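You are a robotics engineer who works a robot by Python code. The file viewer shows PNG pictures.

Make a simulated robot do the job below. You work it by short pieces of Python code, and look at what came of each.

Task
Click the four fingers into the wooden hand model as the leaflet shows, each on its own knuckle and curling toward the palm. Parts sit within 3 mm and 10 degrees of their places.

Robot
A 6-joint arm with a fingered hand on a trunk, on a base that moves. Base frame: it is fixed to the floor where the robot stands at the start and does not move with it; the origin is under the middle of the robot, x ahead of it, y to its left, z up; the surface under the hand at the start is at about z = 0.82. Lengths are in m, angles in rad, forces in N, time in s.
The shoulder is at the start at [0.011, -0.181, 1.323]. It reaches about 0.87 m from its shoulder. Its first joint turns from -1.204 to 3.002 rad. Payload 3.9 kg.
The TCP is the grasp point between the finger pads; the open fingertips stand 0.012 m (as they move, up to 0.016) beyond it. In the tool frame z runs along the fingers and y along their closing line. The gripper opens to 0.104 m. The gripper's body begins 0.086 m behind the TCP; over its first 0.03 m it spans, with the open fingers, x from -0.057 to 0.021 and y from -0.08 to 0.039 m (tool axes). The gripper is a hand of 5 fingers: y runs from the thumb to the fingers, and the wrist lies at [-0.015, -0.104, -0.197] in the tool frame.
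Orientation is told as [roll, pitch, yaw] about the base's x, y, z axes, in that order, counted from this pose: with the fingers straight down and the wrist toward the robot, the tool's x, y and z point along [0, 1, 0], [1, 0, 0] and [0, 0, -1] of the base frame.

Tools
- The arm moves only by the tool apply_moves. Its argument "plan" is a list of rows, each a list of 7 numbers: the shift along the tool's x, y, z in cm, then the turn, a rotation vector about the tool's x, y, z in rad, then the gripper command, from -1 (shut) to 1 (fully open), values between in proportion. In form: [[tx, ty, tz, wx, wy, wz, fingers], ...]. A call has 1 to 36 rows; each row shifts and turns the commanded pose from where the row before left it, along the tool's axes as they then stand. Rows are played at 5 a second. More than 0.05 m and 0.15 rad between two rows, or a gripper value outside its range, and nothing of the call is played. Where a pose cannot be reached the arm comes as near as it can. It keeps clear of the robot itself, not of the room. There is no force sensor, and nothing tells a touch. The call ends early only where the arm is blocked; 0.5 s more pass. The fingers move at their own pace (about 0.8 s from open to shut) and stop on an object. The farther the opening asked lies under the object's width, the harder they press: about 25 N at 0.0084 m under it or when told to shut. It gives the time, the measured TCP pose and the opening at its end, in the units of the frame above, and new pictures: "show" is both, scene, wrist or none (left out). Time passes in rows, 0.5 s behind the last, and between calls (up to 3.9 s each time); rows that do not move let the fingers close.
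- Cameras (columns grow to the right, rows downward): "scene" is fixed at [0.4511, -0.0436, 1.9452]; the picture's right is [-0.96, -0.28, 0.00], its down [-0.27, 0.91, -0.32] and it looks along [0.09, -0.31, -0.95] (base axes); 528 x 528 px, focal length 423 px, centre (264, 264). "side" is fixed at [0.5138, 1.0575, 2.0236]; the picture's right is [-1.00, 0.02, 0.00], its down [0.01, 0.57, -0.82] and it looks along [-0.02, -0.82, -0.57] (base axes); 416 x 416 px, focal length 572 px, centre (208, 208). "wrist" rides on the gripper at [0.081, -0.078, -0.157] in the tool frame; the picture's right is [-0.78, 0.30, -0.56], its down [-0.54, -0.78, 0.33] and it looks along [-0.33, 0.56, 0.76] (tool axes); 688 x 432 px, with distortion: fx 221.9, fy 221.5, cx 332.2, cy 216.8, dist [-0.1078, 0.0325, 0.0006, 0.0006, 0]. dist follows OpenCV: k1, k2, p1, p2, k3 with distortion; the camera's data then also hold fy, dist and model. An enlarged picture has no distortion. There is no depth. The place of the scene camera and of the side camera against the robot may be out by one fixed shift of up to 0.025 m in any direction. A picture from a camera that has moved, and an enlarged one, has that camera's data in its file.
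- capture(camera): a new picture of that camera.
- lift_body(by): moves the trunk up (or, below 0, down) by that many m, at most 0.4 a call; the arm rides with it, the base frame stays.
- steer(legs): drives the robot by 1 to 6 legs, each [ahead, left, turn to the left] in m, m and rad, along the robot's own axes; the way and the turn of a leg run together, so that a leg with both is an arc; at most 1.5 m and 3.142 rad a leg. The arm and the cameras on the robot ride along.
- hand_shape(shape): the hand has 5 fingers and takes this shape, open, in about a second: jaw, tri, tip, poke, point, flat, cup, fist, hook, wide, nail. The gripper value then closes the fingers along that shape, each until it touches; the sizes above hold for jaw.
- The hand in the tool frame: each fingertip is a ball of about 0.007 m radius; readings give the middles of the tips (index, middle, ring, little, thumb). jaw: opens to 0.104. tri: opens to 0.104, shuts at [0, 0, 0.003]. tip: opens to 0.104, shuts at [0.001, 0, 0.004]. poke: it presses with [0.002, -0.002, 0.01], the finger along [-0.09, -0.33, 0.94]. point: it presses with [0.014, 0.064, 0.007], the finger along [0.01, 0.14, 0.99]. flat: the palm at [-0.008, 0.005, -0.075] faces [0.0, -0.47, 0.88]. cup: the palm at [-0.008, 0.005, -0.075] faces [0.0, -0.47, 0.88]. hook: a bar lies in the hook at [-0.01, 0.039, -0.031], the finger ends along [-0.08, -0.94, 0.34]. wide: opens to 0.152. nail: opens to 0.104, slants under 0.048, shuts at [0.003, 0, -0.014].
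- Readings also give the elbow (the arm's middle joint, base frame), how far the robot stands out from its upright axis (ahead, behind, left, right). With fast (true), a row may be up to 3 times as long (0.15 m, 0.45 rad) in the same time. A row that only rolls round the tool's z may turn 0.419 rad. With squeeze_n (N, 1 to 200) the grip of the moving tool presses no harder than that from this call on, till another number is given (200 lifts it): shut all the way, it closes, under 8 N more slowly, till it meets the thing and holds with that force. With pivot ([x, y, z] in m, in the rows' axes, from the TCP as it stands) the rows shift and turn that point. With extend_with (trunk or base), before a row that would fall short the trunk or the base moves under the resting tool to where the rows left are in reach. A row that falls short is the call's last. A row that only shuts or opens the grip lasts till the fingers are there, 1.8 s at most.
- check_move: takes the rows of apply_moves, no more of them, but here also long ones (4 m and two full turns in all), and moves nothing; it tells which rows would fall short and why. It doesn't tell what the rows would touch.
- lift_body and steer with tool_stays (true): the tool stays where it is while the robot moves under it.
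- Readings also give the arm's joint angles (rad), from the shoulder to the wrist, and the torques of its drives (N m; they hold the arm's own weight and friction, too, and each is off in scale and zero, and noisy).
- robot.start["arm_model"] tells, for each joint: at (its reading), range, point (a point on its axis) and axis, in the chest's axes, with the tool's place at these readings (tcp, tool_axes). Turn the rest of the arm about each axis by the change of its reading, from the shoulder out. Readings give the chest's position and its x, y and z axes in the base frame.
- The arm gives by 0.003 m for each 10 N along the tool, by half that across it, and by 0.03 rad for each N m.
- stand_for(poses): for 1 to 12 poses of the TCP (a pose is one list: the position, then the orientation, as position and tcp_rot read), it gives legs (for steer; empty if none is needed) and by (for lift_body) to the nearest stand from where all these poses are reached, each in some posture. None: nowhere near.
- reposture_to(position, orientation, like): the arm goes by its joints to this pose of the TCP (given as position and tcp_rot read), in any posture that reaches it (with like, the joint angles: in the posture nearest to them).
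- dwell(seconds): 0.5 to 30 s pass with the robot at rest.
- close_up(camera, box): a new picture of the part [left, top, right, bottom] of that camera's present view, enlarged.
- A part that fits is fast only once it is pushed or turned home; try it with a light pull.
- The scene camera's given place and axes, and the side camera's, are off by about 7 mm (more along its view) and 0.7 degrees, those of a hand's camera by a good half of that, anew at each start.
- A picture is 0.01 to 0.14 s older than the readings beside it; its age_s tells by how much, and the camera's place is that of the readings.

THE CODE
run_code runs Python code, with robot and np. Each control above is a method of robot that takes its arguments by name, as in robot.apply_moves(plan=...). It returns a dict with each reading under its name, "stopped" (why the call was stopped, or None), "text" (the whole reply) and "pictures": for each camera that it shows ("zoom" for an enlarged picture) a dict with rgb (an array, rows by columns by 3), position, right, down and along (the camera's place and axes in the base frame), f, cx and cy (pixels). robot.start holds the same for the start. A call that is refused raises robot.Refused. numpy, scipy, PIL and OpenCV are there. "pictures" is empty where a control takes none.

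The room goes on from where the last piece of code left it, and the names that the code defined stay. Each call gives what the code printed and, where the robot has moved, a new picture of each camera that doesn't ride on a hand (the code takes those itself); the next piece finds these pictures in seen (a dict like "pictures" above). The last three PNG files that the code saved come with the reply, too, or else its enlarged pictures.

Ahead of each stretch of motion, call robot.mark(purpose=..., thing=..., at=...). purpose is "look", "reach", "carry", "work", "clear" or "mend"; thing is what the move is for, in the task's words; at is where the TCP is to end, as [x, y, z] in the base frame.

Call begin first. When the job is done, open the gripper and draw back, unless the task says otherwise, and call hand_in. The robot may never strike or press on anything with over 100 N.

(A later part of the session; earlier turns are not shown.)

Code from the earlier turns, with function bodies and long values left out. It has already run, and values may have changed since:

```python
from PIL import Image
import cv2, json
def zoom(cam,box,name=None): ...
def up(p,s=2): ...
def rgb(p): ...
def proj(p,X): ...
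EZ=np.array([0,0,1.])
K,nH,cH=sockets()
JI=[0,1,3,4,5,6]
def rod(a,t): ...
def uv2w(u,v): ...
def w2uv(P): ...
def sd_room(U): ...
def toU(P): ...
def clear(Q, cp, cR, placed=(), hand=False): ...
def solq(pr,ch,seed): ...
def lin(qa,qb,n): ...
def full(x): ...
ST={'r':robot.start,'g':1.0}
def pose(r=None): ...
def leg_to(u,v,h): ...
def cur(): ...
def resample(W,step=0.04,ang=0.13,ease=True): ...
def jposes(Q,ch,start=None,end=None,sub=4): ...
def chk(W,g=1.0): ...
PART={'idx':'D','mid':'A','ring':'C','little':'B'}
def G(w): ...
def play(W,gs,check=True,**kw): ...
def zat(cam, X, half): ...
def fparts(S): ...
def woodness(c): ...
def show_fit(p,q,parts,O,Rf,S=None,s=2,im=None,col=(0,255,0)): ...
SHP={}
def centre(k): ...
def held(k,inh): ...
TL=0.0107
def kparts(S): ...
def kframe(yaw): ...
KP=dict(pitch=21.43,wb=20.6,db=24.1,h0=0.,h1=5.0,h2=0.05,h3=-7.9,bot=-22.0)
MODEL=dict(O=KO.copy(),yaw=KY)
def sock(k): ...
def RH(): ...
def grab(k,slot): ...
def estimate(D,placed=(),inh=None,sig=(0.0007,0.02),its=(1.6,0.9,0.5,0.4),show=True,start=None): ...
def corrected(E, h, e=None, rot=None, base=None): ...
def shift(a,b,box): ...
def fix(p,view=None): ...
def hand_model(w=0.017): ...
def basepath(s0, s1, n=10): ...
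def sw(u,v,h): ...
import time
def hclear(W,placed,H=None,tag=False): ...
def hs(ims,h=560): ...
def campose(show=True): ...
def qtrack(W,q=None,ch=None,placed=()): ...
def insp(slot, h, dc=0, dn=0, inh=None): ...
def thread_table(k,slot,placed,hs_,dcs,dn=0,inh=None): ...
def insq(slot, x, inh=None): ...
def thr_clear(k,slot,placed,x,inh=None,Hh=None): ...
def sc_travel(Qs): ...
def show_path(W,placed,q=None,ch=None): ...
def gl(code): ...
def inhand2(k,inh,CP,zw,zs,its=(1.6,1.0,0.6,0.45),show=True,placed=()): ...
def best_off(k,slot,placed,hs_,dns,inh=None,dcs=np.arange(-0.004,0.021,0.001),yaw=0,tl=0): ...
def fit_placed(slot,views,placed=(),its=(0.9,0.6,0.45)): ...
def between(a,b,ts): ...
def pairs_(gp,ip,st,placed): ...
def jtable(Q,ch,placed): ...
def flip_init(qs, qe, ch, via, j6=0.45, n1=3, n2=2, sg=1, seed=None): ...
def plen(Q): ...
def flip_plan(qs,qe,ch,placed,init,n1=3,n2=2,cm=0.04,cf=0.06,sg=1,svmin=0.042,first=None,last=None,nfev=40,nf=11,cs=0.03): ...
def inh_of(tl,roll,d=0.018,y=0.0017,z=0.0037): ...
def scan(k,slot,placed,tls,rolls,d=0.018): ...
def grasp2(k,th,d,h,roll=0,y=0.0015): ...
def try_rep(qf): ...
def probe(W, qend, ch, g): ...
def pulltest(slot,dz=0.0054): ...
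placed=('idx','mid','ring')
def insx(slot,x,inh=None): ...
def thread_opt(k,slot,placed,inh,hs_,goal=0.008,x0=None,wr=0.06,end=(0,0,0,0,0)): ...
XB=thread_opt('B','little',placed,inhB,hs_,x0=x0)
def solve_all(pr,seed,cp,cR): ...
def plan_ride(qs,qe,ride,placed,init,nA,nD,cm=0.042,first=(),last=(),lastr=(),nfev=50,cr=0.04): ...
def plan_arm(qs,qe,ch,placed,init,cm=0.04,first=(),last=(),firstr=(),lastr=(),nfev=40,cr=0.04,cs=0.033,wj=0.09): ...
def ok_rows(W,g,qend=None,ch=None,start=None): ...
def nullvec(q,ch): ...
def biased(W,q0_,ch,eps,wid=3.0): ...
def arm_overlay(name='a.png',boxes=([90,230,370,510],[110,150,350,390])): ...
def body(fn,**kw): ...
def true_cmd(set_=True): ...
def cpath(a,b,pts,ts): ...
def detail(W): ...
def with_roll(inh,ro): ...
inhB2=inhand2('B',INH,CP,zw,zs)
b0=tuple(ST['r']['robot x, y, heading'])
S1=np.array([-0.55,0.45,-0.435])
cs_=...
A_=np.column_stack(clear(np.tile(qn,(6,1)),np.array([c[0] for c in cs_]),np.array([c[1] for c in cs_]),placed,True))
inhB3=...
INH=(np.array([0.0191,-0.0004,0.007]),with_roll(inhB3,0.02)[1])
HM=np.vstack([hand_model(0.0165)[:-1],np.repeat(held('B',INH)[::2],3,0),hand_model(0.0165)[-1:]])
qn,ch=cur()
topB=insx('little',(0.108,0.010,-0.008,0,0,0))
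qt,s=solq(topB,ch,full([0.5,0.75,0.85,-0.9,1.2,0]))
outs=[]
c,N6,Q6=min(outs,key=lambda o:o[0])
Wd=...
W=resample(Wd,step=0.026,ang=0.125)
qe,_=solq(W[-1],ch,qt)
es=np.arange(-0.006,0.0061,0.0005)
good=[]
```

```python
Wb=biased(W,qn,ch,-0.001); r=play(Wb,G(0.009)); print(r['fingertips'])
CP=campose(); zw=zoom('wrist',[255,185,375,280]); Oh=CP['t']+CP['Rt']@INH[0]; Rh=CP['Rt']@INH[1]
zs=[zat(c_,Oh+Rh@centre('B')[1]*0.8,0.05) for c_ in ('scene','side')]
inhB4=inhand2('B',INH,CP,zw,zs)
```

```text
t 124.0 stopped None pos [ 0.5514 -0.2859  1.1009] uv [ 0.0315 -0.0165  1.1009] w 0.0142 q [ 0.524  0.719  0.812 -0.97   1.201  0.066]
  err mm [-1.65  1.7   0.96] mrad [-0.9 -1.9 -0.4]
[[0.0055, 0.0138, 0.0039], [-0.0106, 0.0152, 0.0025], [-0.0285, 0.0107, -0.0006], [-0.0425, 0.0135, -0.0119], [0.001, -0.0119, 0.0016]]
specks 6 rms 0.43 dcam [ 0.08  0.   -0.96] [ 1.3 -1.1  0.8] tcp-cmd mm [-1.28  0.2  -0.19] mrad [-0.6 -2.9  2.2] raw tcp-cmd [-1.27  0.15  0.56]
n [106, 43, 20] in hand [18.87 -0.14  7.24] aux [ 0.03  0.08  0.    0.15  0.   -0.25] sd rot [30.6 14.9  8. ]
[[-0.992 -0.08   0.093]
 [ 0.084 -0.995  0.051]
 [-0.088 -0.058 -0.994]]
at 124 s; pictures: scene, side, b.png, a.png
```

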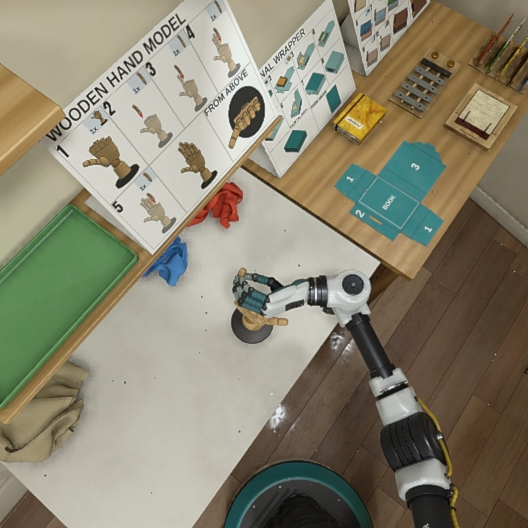

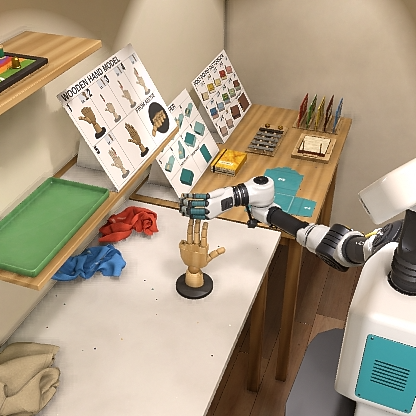

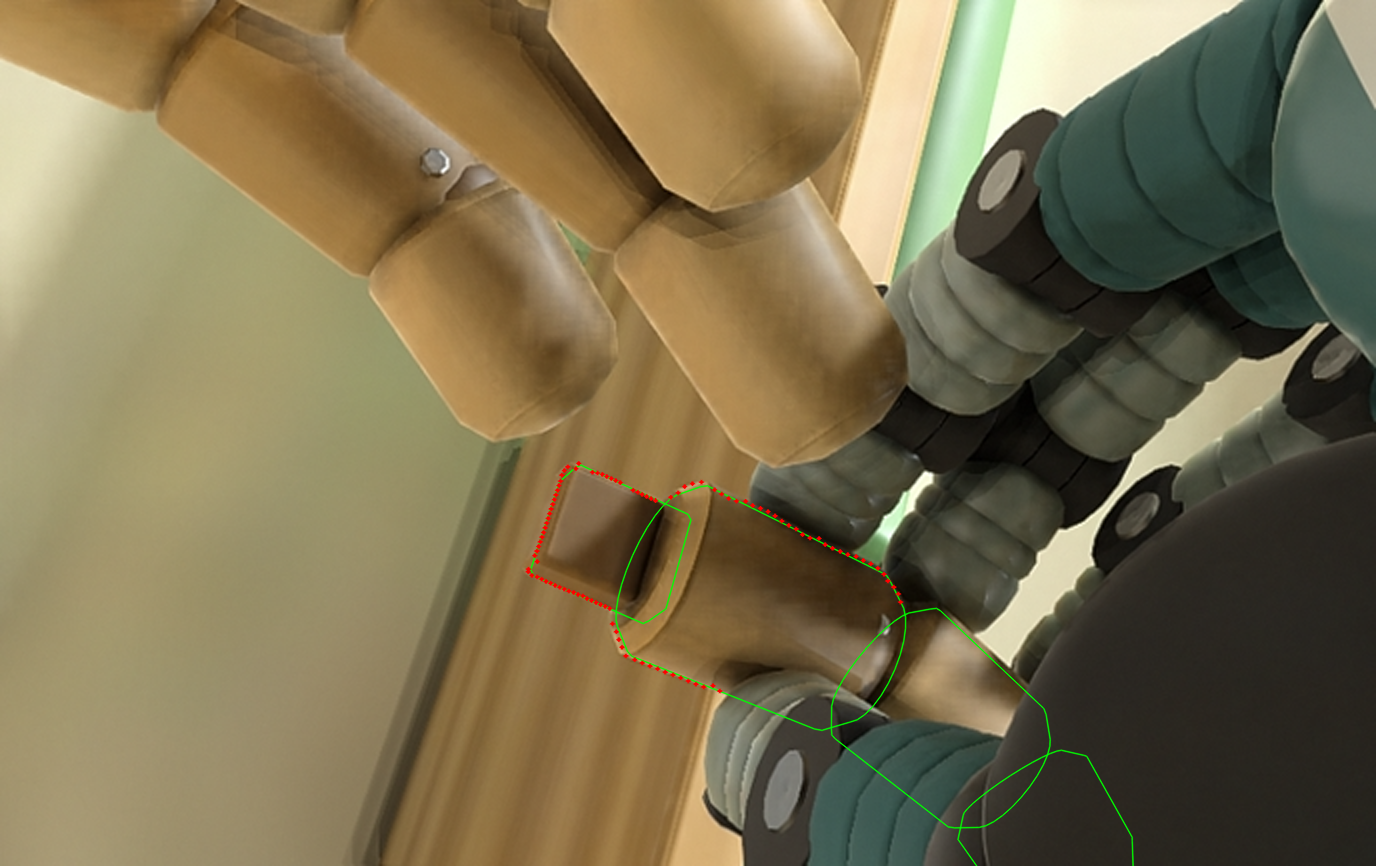

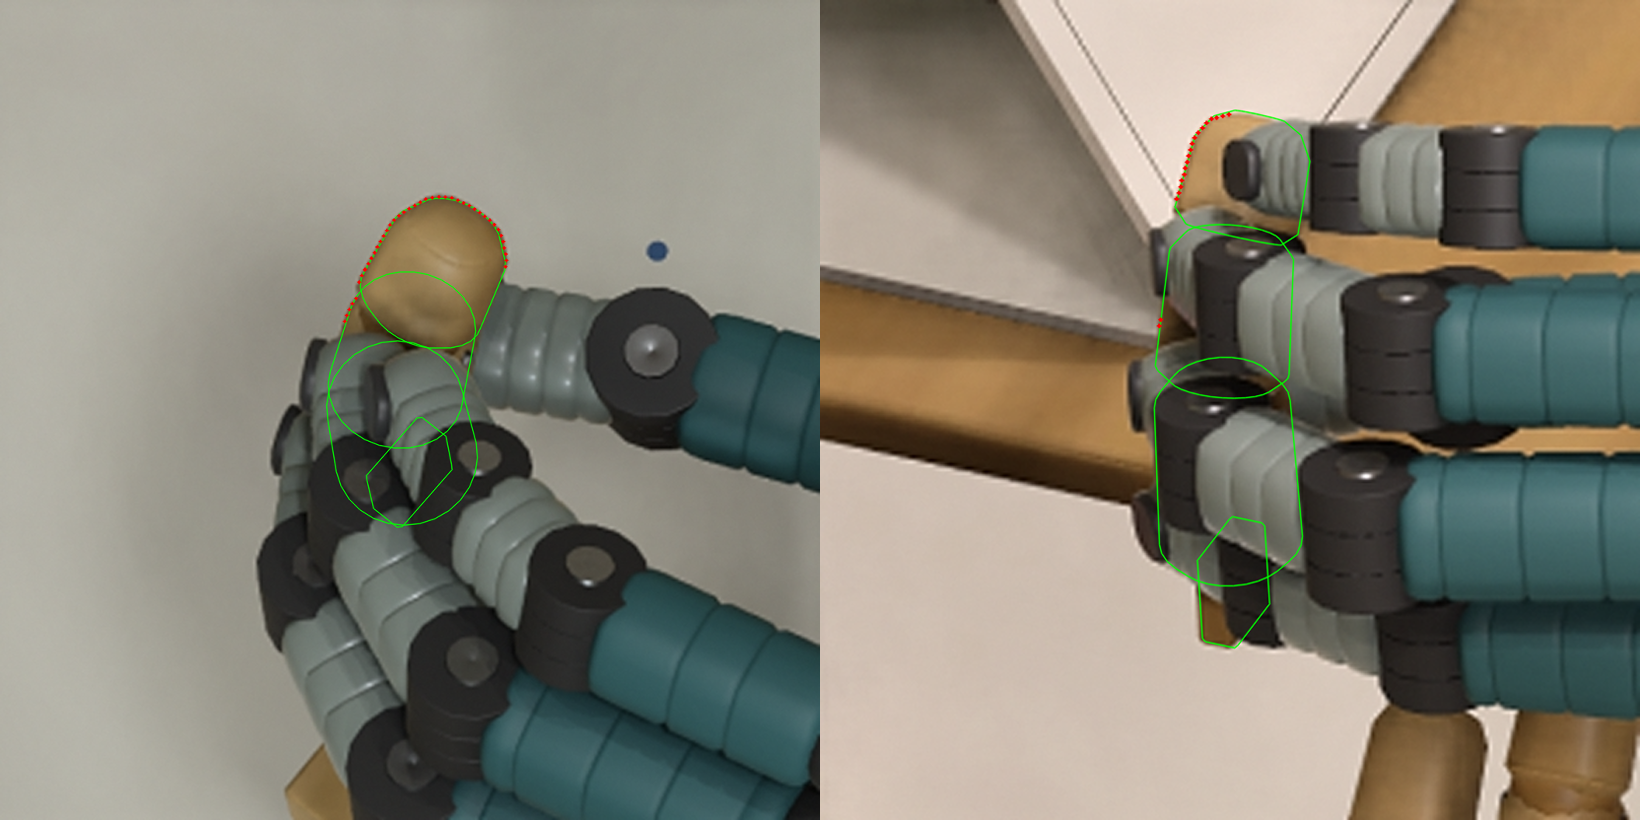

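```python
INH=(np.array([0.019,-0.0002,0.0072]),inhB4[1])
Hh=hand_model(0.0165); i0=[i for i in range(len(Hh)) if 185<=i<=203]; 
Hh[185:204,1]+=np.clip((Hh[185:204,2]+0.081)/0.07,0,1)*0.0012   # little finger reads 2 mm farther out; count 1.2
for yaw in (-0.04,0,0.04):
    for ro in (-0.04,0,0.04):
        print(yaw,ro,[(round(c[0]*1e3,1),int(c[1])) for c in (hclear([insx('little',(h,0,0,yaw,0,ro))],placed,Hh)[0] for h in (0.012,0.006,0.002,-0.005,-0.0107,-0.0125))])
hs_=np.array([0.087,0.078,0.069,0.06,0.051,0.042,0.033,0.025,0.018,0.012,0.007])
x0=np.zeros((len(hs_),6)); x0[:,0]=hs_
for j in range(1,6): x0[:,j]=np.interp(hs_,XB[::-1,0],XB[::-1,j])
t0=time.time(); XB2=thread_opt('B','little',placed,INH,hs_,x0=x0*[1,0.85,1,0.7,0.7,0.6],goal=0.0085,wr=0.08); print(time.time()-t0)
```

```text
-0.04 -0.04 [(np.float64(4.9), 107), (np.float64(5.3), 196), (np.float64(4.1), 196), (np.float64(0.7), 202), (np.float64(-1.3), 202), (np.float64(-1.7), 202)]
-0.04 0 [(np.float64(3.6), 106), (np.float64(4.3), 107), (np.float64(4.3), 107), (np.float64(3.2), 202), (np.float64(1.4), 202), (np.float64(0.9), 202)]
-0.04 0.04 [(np.float64(2.3), 106), (np.float64(3.2), 106), (np.float64(3.2), 106), (np.float64(3.2), 106), (np.float64(2.6), 132), (np.float64(1.6), 132)]
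0 -0.04 [(np.float64(5.1), 131), (np.float64(3.8), 196), (np.float64(2.5), 196), (np.float64(0.1), 202), (np.float64(-1.9), 202), (np.float64(-2.4), 202)]
0 0 [(np.float64(4.4), 106), (np.float64(5.1), 107), (np.float64(4.4), 15), (np.float64(2.5), 202), (np.float64(0.7), 202), (np.float64(0.2), 202)]
0 0.04 [(np.float64(3.1), 106), (np.float64(4.0), 107), (np.float64(4.0), 107), (np.float64(4.0), 107), (np.float64(2.1), 132), (np.float64(1.0), 132)]
0.04 -0.04 [(np.float64(4.0), 0), (np.float64(2.4), 196), (np.float64(1.0), 194), (np.float64(-1.0), 196), (np.float64(-2.6), 195), (np.float64(-3.1), 195)]
0.04 0 [(np.float64(4.5), 0), (np.float64(4.2), 29), (np.float64(3.3), 14), (np.float64(1.8), 196), (np.float64(0.0), 202), (np.float64(-0.5), 202)]
0.04 0.04 [(np.float64(3.9), 106), (np.float64(4.8), 107), (np.float64(4.0), 14), (np.float64(3.7), 28), (np.float64(1.6), 132), (np.float64(0.5), 132)]
[[ 87.   14.5  -5.4   0.1   0.2   0.2  21.9 204. ]
 [ 78.   14.4  -5.1   0.1  -0.    0.2  16.  206. ]
 [ 69.   14.3  -4.5  -0.2  -0.6  -0.3  11.4 206. ]
 [ 60.   14.2  -3.4  -1.   -2.2  -1.9   9.  206. ]
 [ 51.   13.7  -2.1  -2.9  -4.4  -5.    7.8   1. ]
 [ 42.   11.2  -1.6  -5.5  -5.6  -9.1   5.9   2. ]
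 [ 33.    6.4  -1.3  -7.2  -2.5 -11.2   5.6   1. ]
 [ 25.    4.1  -2.4  -9.   -0.7  -9.4   6.3  16. ]
 [ 18.    3.6  -2.6  -9.6  -0.4  -6.7   6.3  88. ]
 [ 12.    2.2  -2.6  -8.2  -0.1  -3.5   5.7   2. ]
 [  7.    0.    0.    0.    0.    0.    4.  206. ]]
42.30518293380737
at 124 s; pictures: none, as the robot has not moved
```

```python
Hall=np.vstack([Hh[:-8],held('B',INH)[2:]])
hs2=np.array([0.08,0.072,0.064,0.057,0.050,0.044,0.038,0.032,0.026,0.021,0.0165,0.0125,0.0095,0.008])
yaw_=np.radians(np.interp(hs2,[0.008,0.0125,0.021,0.033,0.051,0.07],[-1.1,-2.2,-5,-5.5,-2.5,0])); tl_=np.radians(np.interp(hs2,[0.008,0.025,0.042,0.06,0.075],[0,-0.6,-4,-2,0])); ro_=np.radians(np.interp(hs2,[0.008,0.0125,0.021,0.033,0.042,0.06,0.075],[0.8,-0.6,-5,-8.5,-7,-1.8,0]))
X=[]
for h,y_,t_,r_ in zip(hs2,yaw_,tl_,ro_):
    c0,n0=np.interp(h,XB2[::-1,0],XB2[::-1,1]),np.interp(h,XB2[::-1,0],XB2[::-1,2]); lim=0.0025*min(1,max(0,(h-0.008)/0.008))
    cand=[(c0+a,n0+b) for a in np.linspace(-lim,lim,7) for b in np.linspace(-lim,lim,7)] if h>0.008 else [(0,0)]
    b=max((min(hclear([insx('little',(h,dc,dn,y_,t_,r_))],placed,Hall)[0][0],0.0085)-0.15*np.hypot(dc-c0,dn-n0),dc,dn) for dc,dn in cand); X.append((h,b[1],b[2],y_,t_,r_))
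X=np.array(X); X[1:-1,1:3]=(X[:-2,1:3]+2*X[1:-1,1:3]+X[2:,1:3])/4
W=[insx('little',x) for x in X]; cl=hclear(W,placed,Hall); print(np.column_stack([X*[1e3,1e3,1e3,57.3,57.3,57.3],[c[0]*1e3 for c in cl],[c[1] for c in cl],w2uv(np.array([w[0] for w in W]))*1e3]).round(1))
Wf=[w for a,b in zip([ST['cmd']]+W[:-1],W) for w in between(a,b,(0.5,))]; print([round(c[0]*1e3,1) for c in hclear(Wf,placed,Hall)])
print(qtrack(W,placed=placed)[:,[2,8,9]].round(3).T); print(chk(W,G(0.009)))
```

```text
[[  80.    14.4   -5.1    0.     0.     0.    17.3  206.    32.   -16.  1092.7]
 [  72.    14.3   -4.6    0.    -0.4   -0.4   12.6  206.    31.7  -16.1 1084.7]
 [  64.    14.2   -3.9   -0.8   -1.5   -1.3    9.7  206.    31.5  -16.4 1076.8]
 [  57.    14.1   -2.8   -1.7   -2.3   -2.7    8.3  206.    30.8  -17.  1069.8]
 [  50.    13.6   -1.8   -2.7   -3.1   -4.7    7.2    1.    30.1  -17.5 1062.7]
 [  44.    11.7   -1.5   -3.7   -3.8   -6.4    5.6  106.    30.   -16.5 1056.6]
 [  38.     9.    -1.3   -4.7   -3.2   -7.7    4.8  106.    29.4  -14.3 1050.4]
 [  32.     6.2   -1.    -5.5   -2.    -8.2    5.6    1.    28.4  -11.7 1044.3]
 [  26.     4.    -1.3   -5.2   -0.8   -6.5    5.9  206.    28.1   -8.6 1038.4]
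 [  21.     2.8   -1.6   -5.    -0.5   -5.     5.9  106.    28.3   -6.5 1033.5]
 [  16.5    1.8   -1.6   -3.5   -0.3   -2.7    5.4    1.    28.4   -4.5 1029.1]
 [  12.5    1.    -1.3   -2.2   -0.2   -0.6    4.8    1.    28.2   -2.8 1025.2]
 [   9.5    0.6   -0.8   -1.5   -0.1    0.3    4.8  206.    27.6   -1.9 1022.2]
 [   8.     0.     0.    -1.1    0.     0.8    4.   206.    26.8   -1.1 1020.7]]
[np.float64(19.9), np.float64(14.8), np.float64(10.9), np.float64(8.8), np.float64(8.1), np.float64(6.2), np.float64(4.9), np.float64(5.1), np.float64(5.8), np.float64(5.9), np.float64(5.7), np.float64(5.0), np.float64(4.9), np.float64(4.4)]
[[0.719 0.694 0.693 0.697 0.697 0.708 0.721 0.729 0.717 0.708 0.669 0.636 0.613 0.608]
 [0.066 0.062 0.059 0.056 0.054 0.051 0.048 0.046 0.044 0.043 0.042 0.042 0.042 0.043]
 [0.06  0.059 0.059 0.059 0.059 0.06  0.061 0.061 0.061 0.06  0.058 0.055 0.054 0.053]]
every row is in reach
fingertips at the last pose, as now bent (base frame): [[0.561, -0.257, 1.015], [0.561, -0.258, 1.032], [0.558, -0.262, 1.049], [0.549, -0.258, 1.065], [0.55, -0.282, 1.019]]
at 124 s; pictures: scene, side
```

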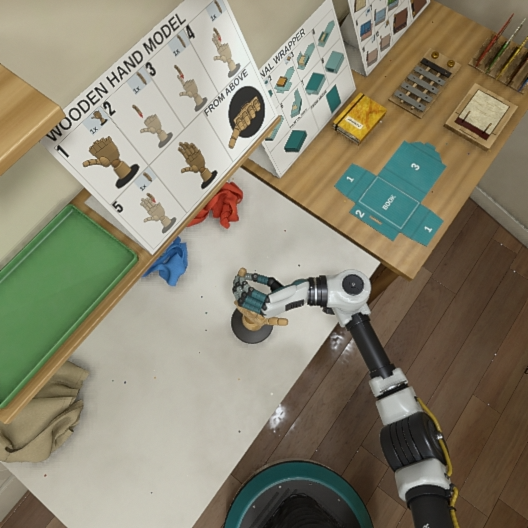

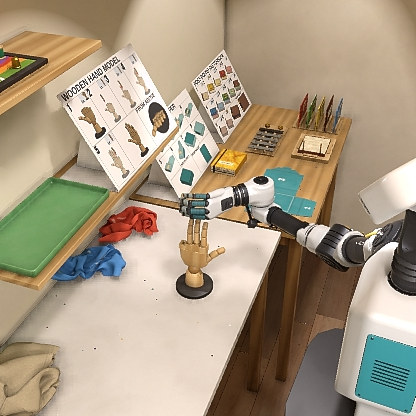

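```python
ka=zat('side',uv2w(0,0)+EZ*0.9,0.06)
Wthr=list(W); r=play(Wthr[:6],G(0.009)); print(r['fingertips'],r['joint torques']); CP=campose()
def hand_overlay(X,half=0.055):
    ims=[]; P=CP['t']+Hh[:-8:2,:3]@CP['Rt'].T; raw=[]
    for cam in ('scene','side'):
        z=zat(cam,X,half); q=fix(z); s=820/rgb(z).shape[0]; im=cv2.resize(rgb(z),None,fx=s,fy=s,interpolation=cv2.INTER_CUBIC); raw.append(im.copy())
        for x,r1,d1 in zip(proj(q,P)*s,Hh[:-8:2,3],(P-q['position'])@q['along']): cv2.circle(im,(int(x[0]),int(x[1])),int(r1*q['f']/d1*s),(0,255,0),1,cv2.LINE_AA)
        for s_ in placed: im=show_fit(q,q,fparts(SHP[PART[s_]])[1:],sock(s_),RH(),None,s=s,im=im,col=(255,0,0))
        ims.append(im)
    Image.fromarray(hs(ims,820)).save('a.png'); Image.fromarray(hs(raw,820)).save('b.png')
hand_overlay(sock('mid')+0.065*EZ+0.01*cH+0.008*nH,0.06); print('clear now',hclear([(CP['t'],CP['Rt'])],placed,Hall))
zw=zoom('wrist',[235,140,455,320]); Image.fromarray(up(zw,2)).save('c.png')
```

```text
t 126.2 stopped None pos [ 0.549  -0.2835  1.0579] uv [ 0.0284 -0.0152  1.0579] w 0.0141 q [ 0.483  0.665  0.749 -0.894  1.176  0.033]
  err mm [-1.    1.81  1.31] mrad [ 1.2 -0.8 -0.4]
[[0.0073, 0.0142, 0.0036], [-0.0106, 0.0152, 0.0025], [-0.0283, 0.0123, -0.0007], [-0.0425, 0.0135, -0.0119], [0.0005, -0.0124, 0.0021]] [14.24, 10.85, 0.48, 7.21, 1.38, 0.32, 0.1]
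specks 8 rms 0.54 dcam [-0.75  0.67 -0.96] [ 1.  -2.5  0.1] tcp-cmd mm [-0.09  0.55  0.61] mrad [ 4.4 -3.  -0.2] raw tcp-cmd [ 0.85 -0.05  1.11]
clear now [(np.float64(0.004993469307165035), np.int64(106))]
at 126 s; pictures: scene, side, a.png, b.png, c.png
```

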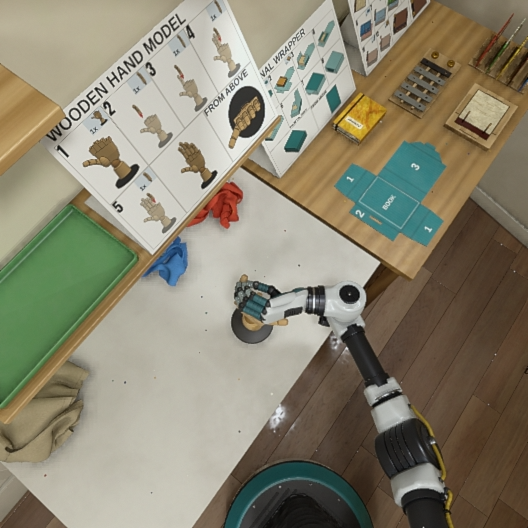

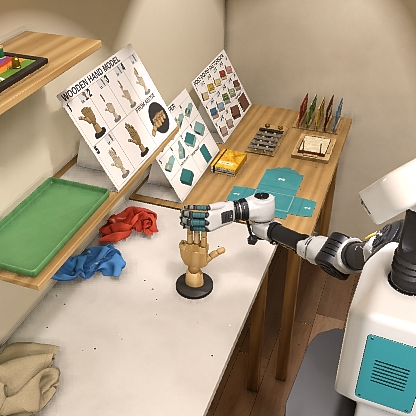

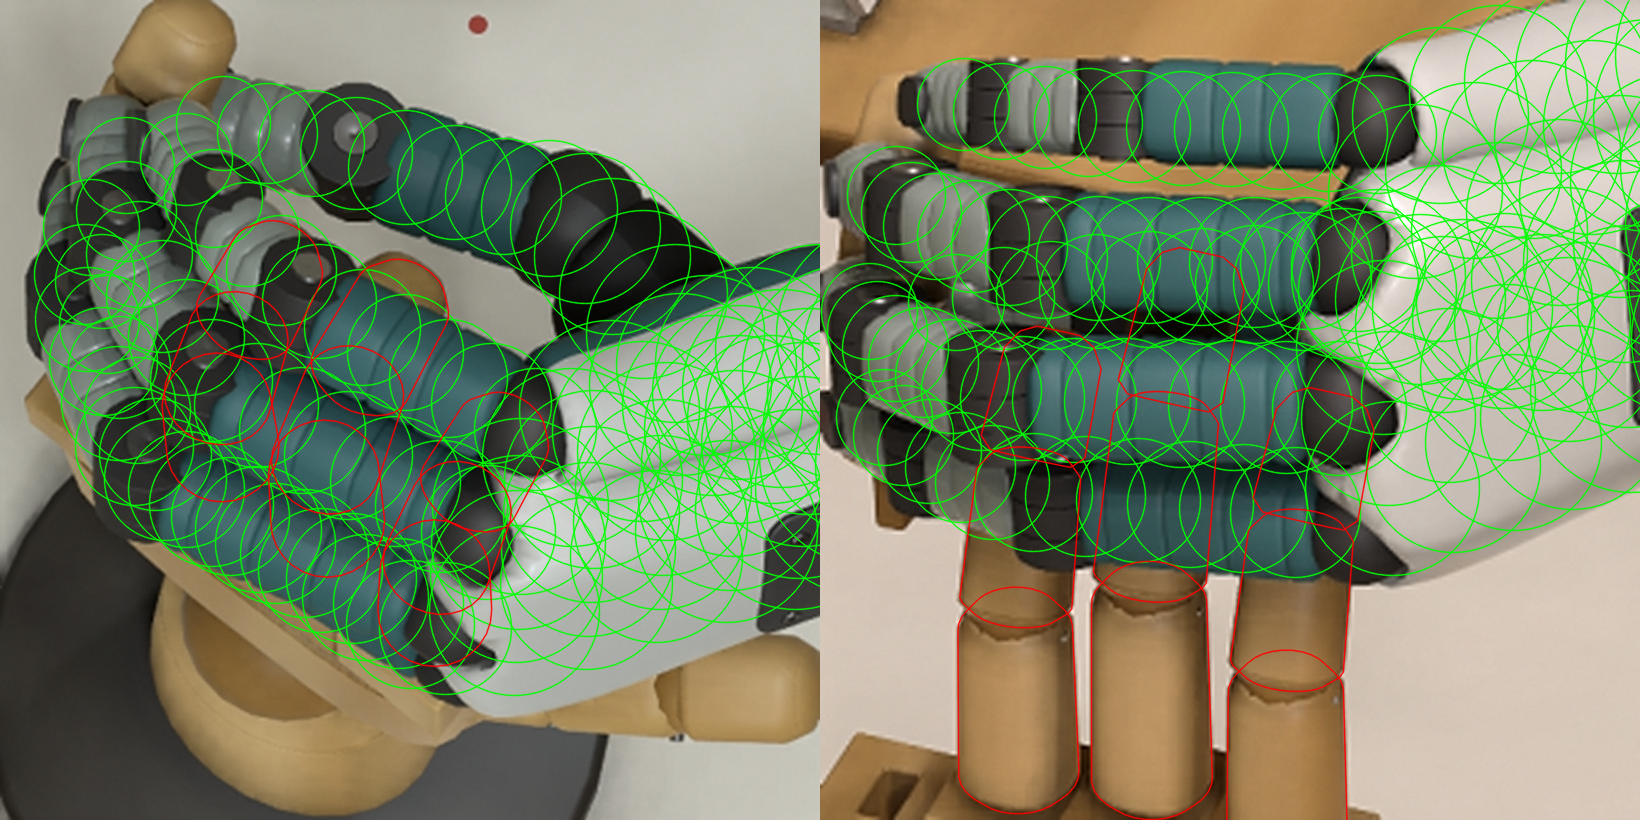

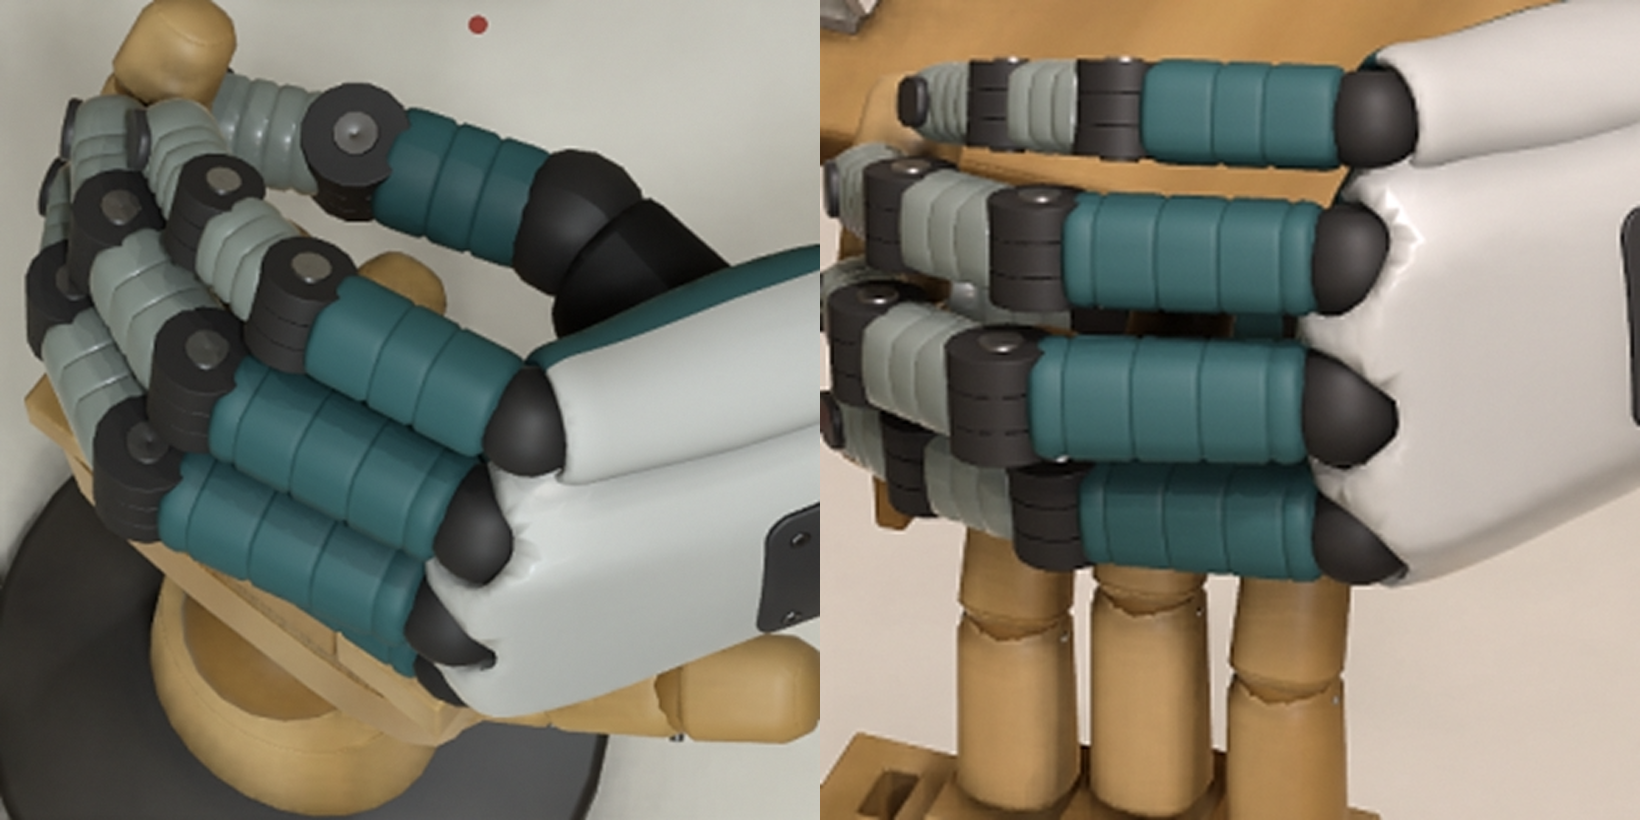

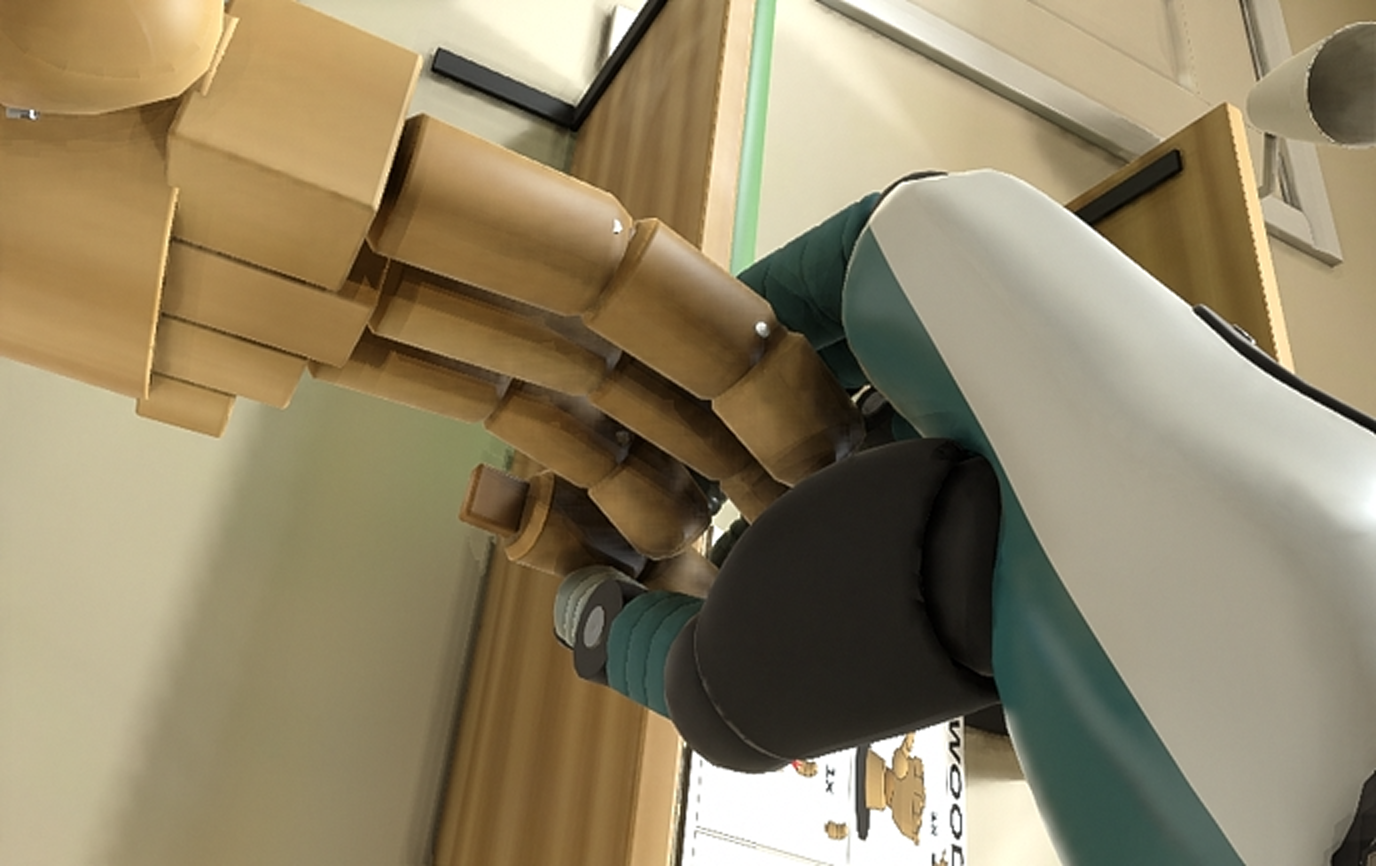

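```python
r=play(Wthr[6:],G(0.009)); print(r['fingertips'],r['joint torques'])
kb=zat('side',uv2w(0,0)+EZ*0.9,0.06); print('model shift px',shift(ka,kb,(60,200,330,400)))
D=grab('B','little'); E=estimate(D,placed=placed)
def side_socket(E,k,slot):
    z=zat('side',sock(slot)+0.012*EZ,0.024); q=fix(z); raw=cv2.convertScaleAbs(up(z,2),alpha=1.35); im=show_fit(q,q,fparts(SHP[k]),E['O'],E['Rf'],None,im=raw.copy()); im=show_fit(q,q,kparts(KP),MODEL['O'],kframe(MODEL['yaw']),None,im=im,col=(0,255,255))
    Image.fromarray(hs([raw,im],830)).save('a.png'); print('px/mm',2*q['f']/((sock(slot)-q['position'])@q['along'])*1e-3); return z
zsk=side_socket(E,'B','little')
```

```text
t 128.1 stopped None pos [ 0.5536 -0.269   1.0199] uv [ 0.0272 -0.      1.0199] w 0.015 q [ 0.49   0.621  0.66  -0.942  1.241 -0.18 ]
  err mm [ 0.78  0.84 -0.81] mrad [ 1.8  3.8 -1.1]
[[0.0073, 0.0142, 0.0036], [-0.0106, 0.0152, 0.0025], [-0.0263, 0.011, 0.0012], [-0.0425, 0.0135, -0.0119], [0.0006, -0.0113, 0.0014]] [14.22, 10.49, 0.4, 8.25, 1.27, 0.33, 0.09]
model shift px [-0.0564  0.2528]
tenon end vs socket (n,c,z) mm [ 0.75 -1.51  7.01] sd [0.49 0.28 0.2 ] rot mrad (n,c,z) [  5.1 -17.  -13.3] sd [ 6.1  9.8 17.6] | n 7 28 22 [54, 40] [0.2  0.04 0.14 0.06 0.02]
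  in hand [19.11  0.07  7.47] [-5.8 14.1  7.3] tcp-cmd [ 0.77 -1.1  -0.85]
px/mm 10.909867635161612
at 128 s; pictures: scene, side, b.png, c.png, a.png
```

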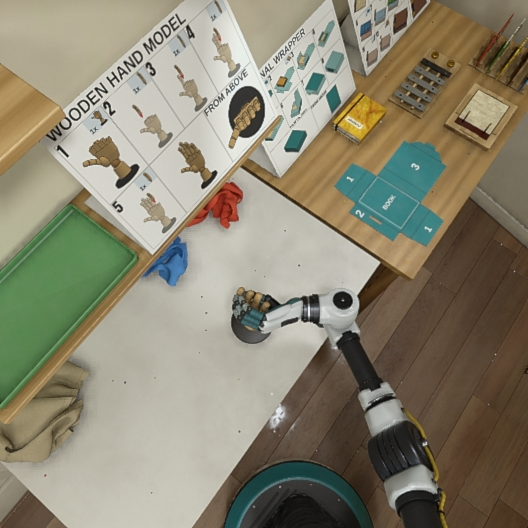

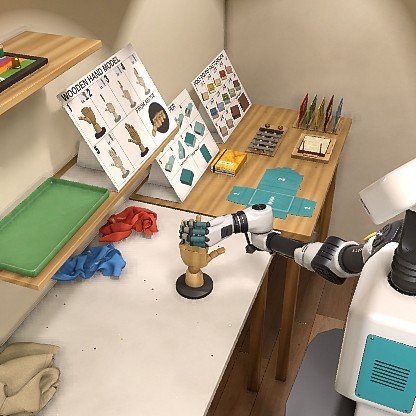

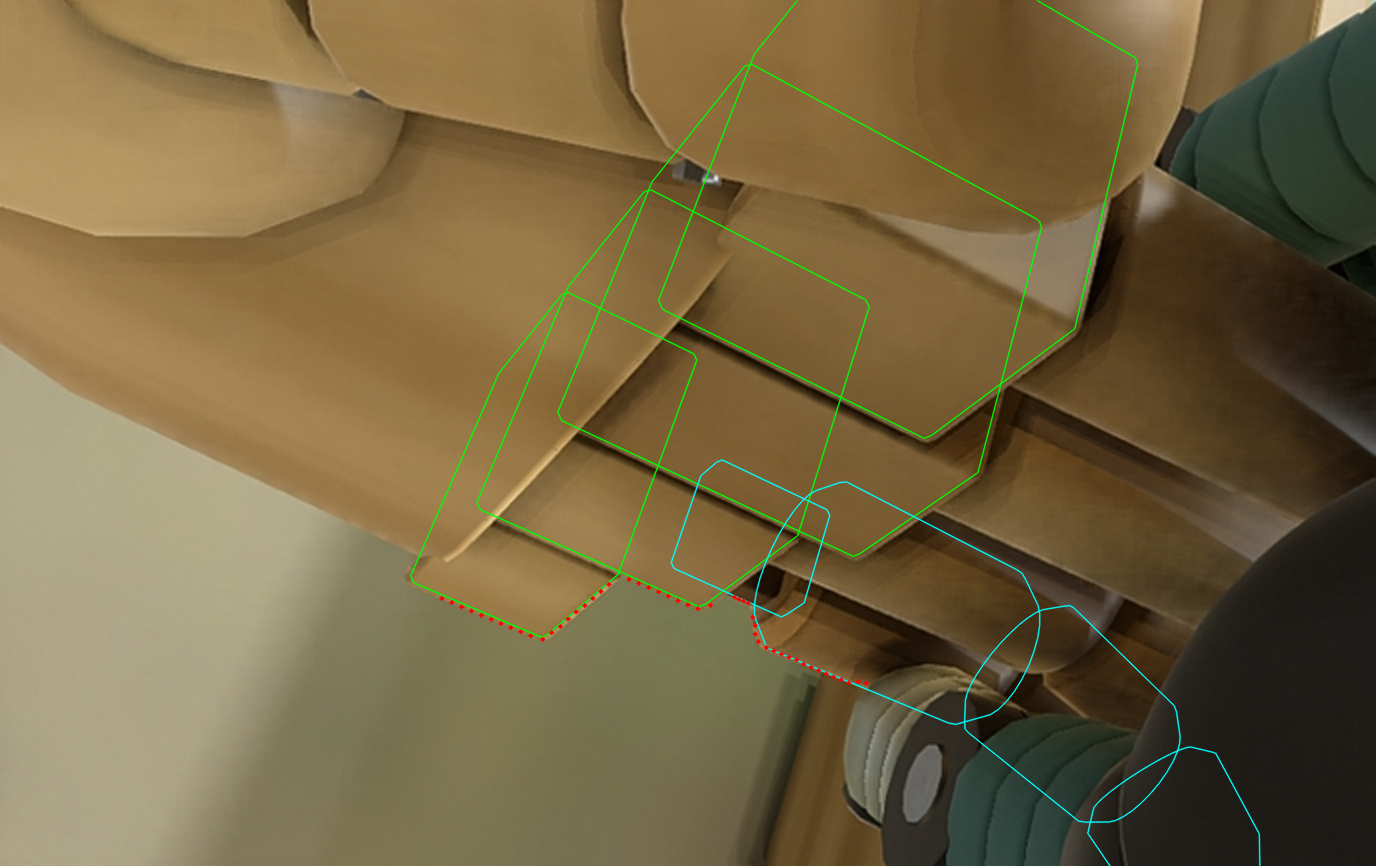

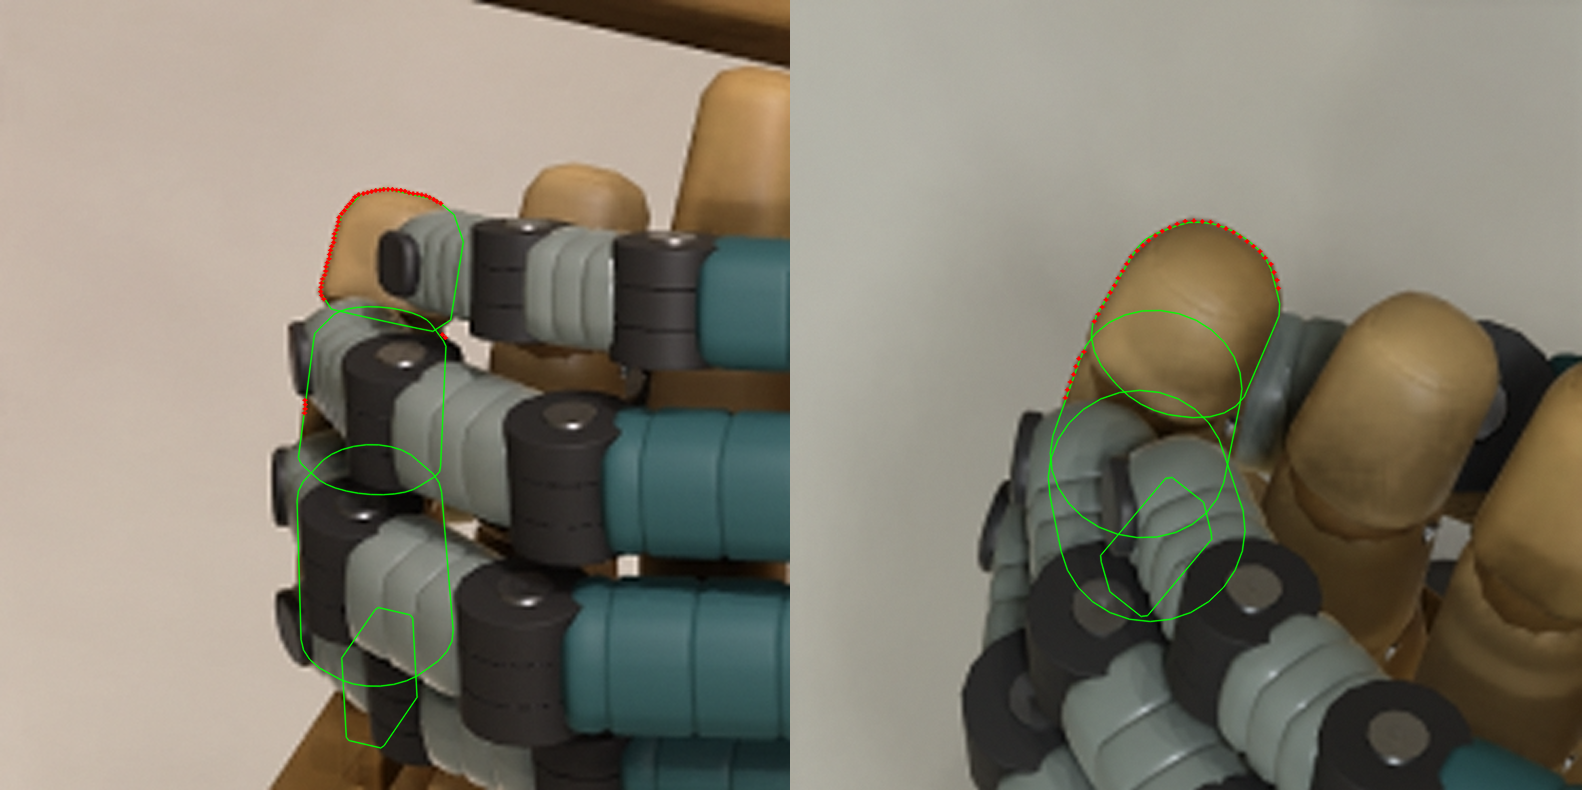

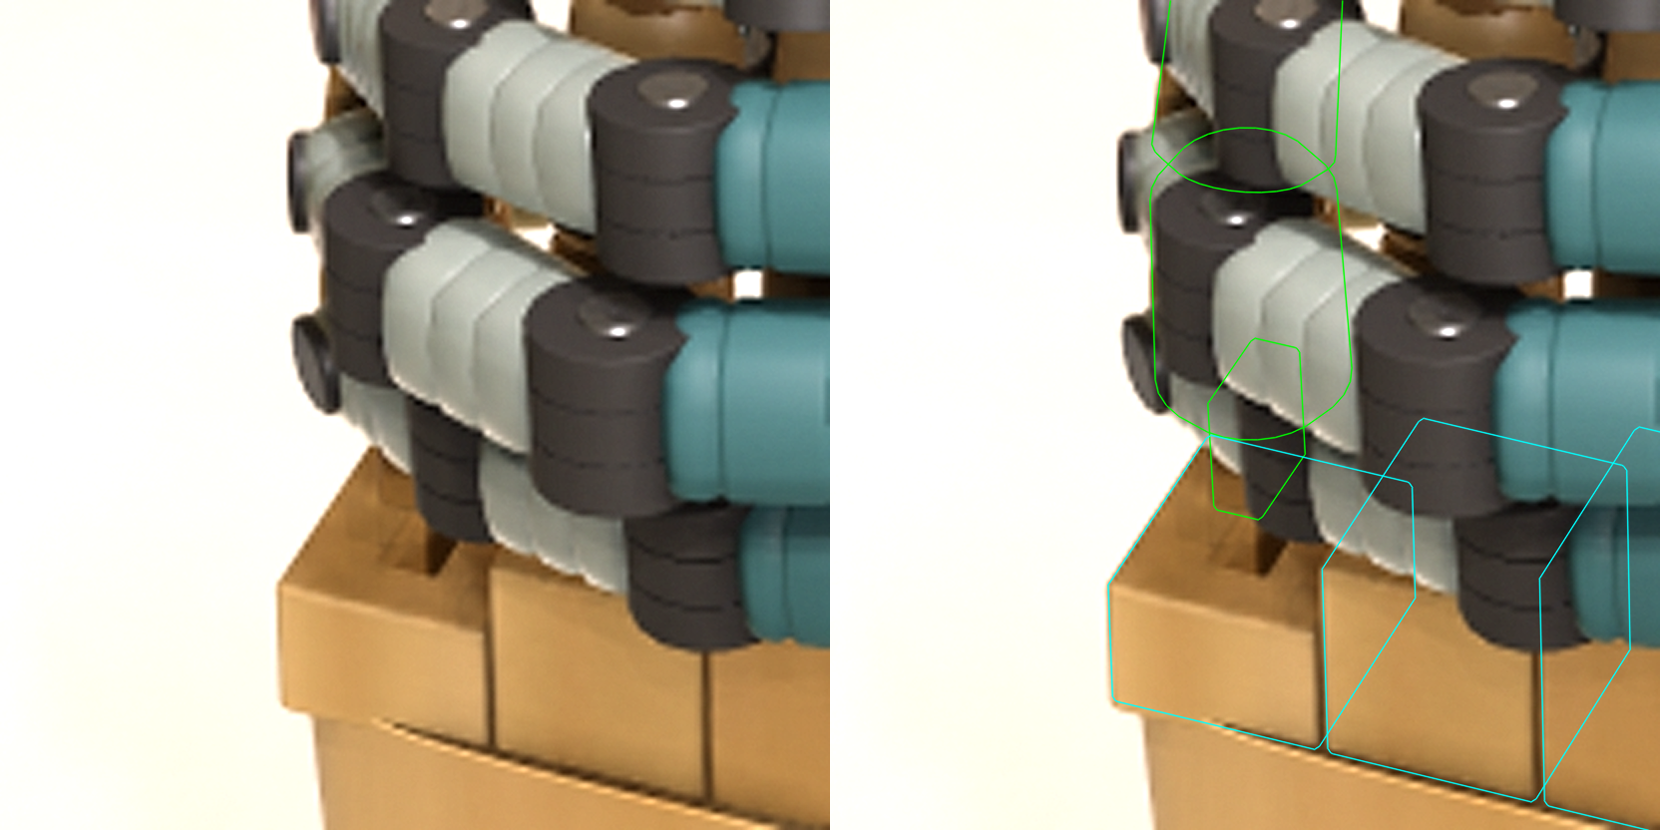

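```python
def tenon_zoom(E,slot,hgt=0.004,half=0.014,n=3):
    X=sock(slot)+hgt*EZ; zs_=[zat('side',X,0.03) for i in range(n)]; z=zs_[0]; q=fix(z); I=np.mean([rgb(a).astype(np.float32) for a in zs_],0)
    u=proj(q,X)[0]; k=q['f']/((X-q['position'])@q['along'])*1e-3; hp=int(half*1e3*k); x0,y0=int(u[0])-hp,int(u[1])-hp; s=820/(2*hp)
    C=cv2.resize(I[y0:y0+2*hp,x0:x0+2*hp],(820,820),interpolation=cv2.INTER_CUBIC); g=C[...,0]*0.5+C[...,1]*0.5; m=(woodness(C)>0.2); lo,hi=np.percentile(g[m],[3,80]); g=np.clip((g-lo)/(hi-lo),0,1)*255
    im=np.repeat(g[...,None],3,2).astype(np.uint8); im2=im.copy(); T_=lambda P:(proj(q,P)-[x0,y0])*s
    hw,hc=SHP['B']['T']/2e3 if 'T' in SHP['B'] else 0.00245,0.0054; O,Rf=E['O'],E['Rf']; tip=O-Rf[:,0]*TL
    cs=[tip+Rf[:,1]*a*hc+Rf[:,2]*b*0.00245 for a,b in ((-1,-1),(-1,1),(1,1),(1,-1))]; cv2.polylines(im2,[T_(np.array(cs)).astype(np.int32)],True,(0,255,0),1,cv2.LINE_AA)
    for c_ in cs: cv2.polylines(im2,[T_(np.array([c_,c_+Rf[:,0]*TL])).astype(np.int32)],False,(0,255,0),1,cv2.LINE_AA)
    sk=[sock(slot)+cH*a*0.00595+nH*b*0.00295 for a,b in ((-1,-1),(-1,1),(1,1),(1,-1))]; cv2.polylines(im2,[T_(np.array(sk)).astype(np.int32)],True,(255,0,0),1,cv2.LINE_AA)
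    Image.fromarray(np.hstack([im,im2])).save('a.png'); print('px/mm',k*s,'corner',T_(np.array(cs[:2])).round(1)); return z
_=tenon_zoom(E,'little')
```

```text
px/mm 29.468455327698507 corner [[281.9 451.3]
 [414.8 482.5]]
at 128 s; pictures: a.png
```

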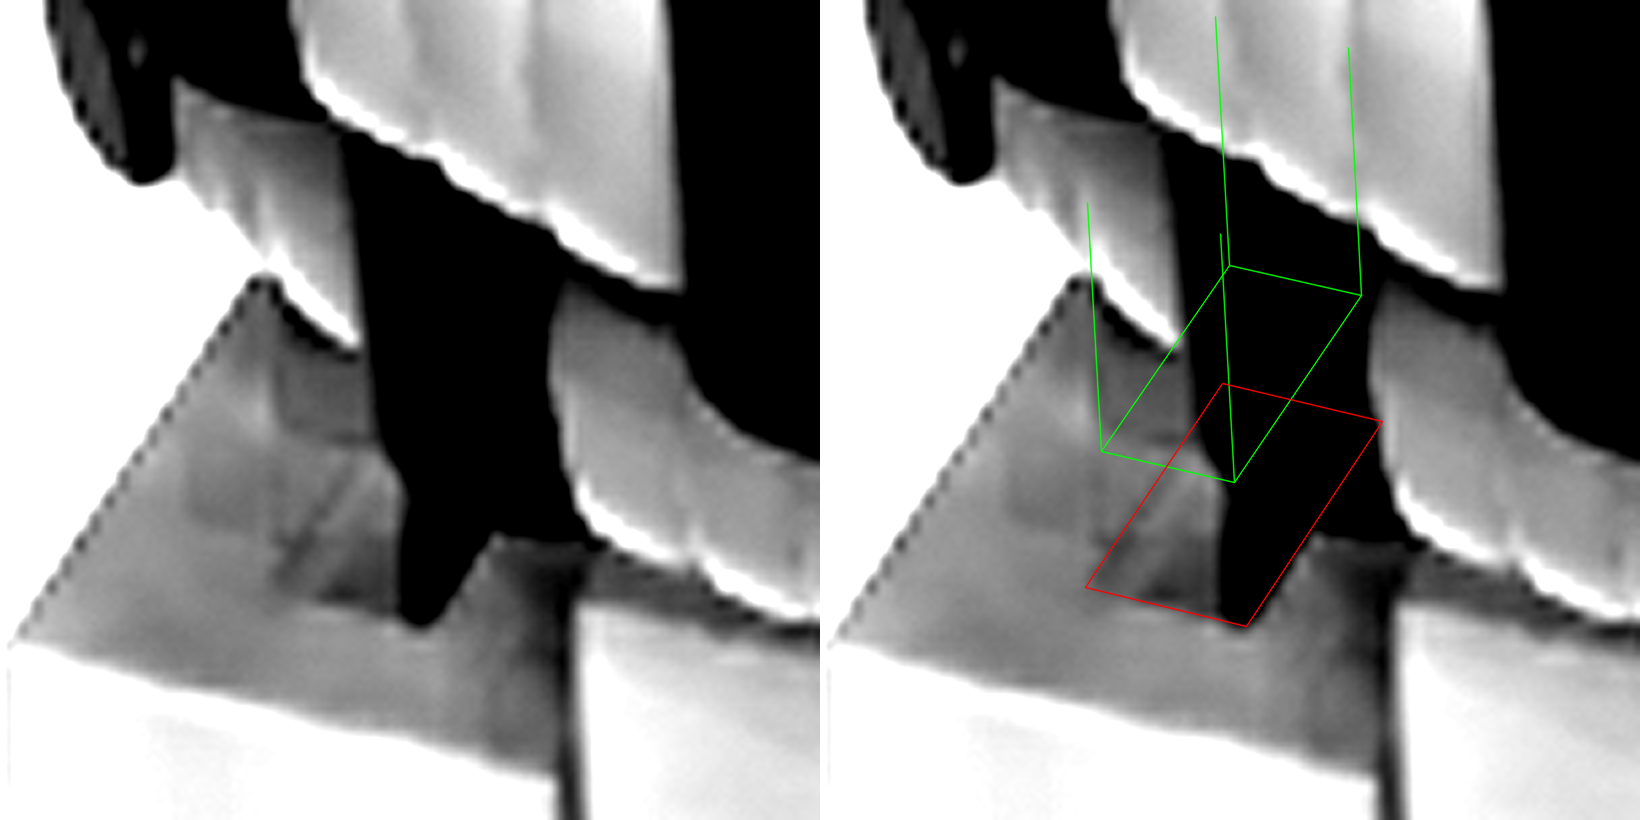

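```python
INH=E['inh']
tg=corrected(E,1.2,e=[0.35,-1.25,7.1],rot=[-8,-8,0])
r=play(between(ST['cmd'],tg,(0.45,0.85,1.0)),G(0.009)); print(r['fingertips'],r['joint torques'])
D=grab('B','little'); E=estimate(D,placed=placed); _=tenon_zoom(E,'little')
```

```text
t 129.0 stopped None pos [ 0.5533 -0.2714  1.0152] uv [ 0.0279 -0.0023  1.0152] w 0.0156 q [ 0.51   0.613  0.611 -0.939  1.262 -0.22 ]
  err mm [ 0.76 -0.58  0.42] mrad [ 7.2 -2.6  2. ]
[[0.0073, 0.0142, 0.0036], [-0.0106, 0.0152, 0.0025], [-0.0285, 0.0109, 0.001], [-0.0425, 0.0135, -0.0119], [0.0006, -0.0113, 0.0014]] [15.02, 9.15, 0.38, 7.2, 1.23, 0.57, -0.04]
tenon end vs socket (n,c,z) mm [-0.38 -0.42  1.57] sd [0.53 0.31 0.2 ] rot mrad (n,c,z) [ 16.    2.5 -13.9] sd [ 6.7 10.2 17.7] | n 7 19 16 [53, 37] [ 0.21  0.    0.21 -0.02 -0.  ]
  in hand [19.69  0.17  7.2 ] [  1.2  -7.4 -10.7] tcp-cmd [-0.14 -1.01  0.11]
px/mm 29.468455327698507 corner [[268.  551.1]
 [400.6 584.5]]
at 129 s; pictures: scene, side, b.png, c.png, a.png
```

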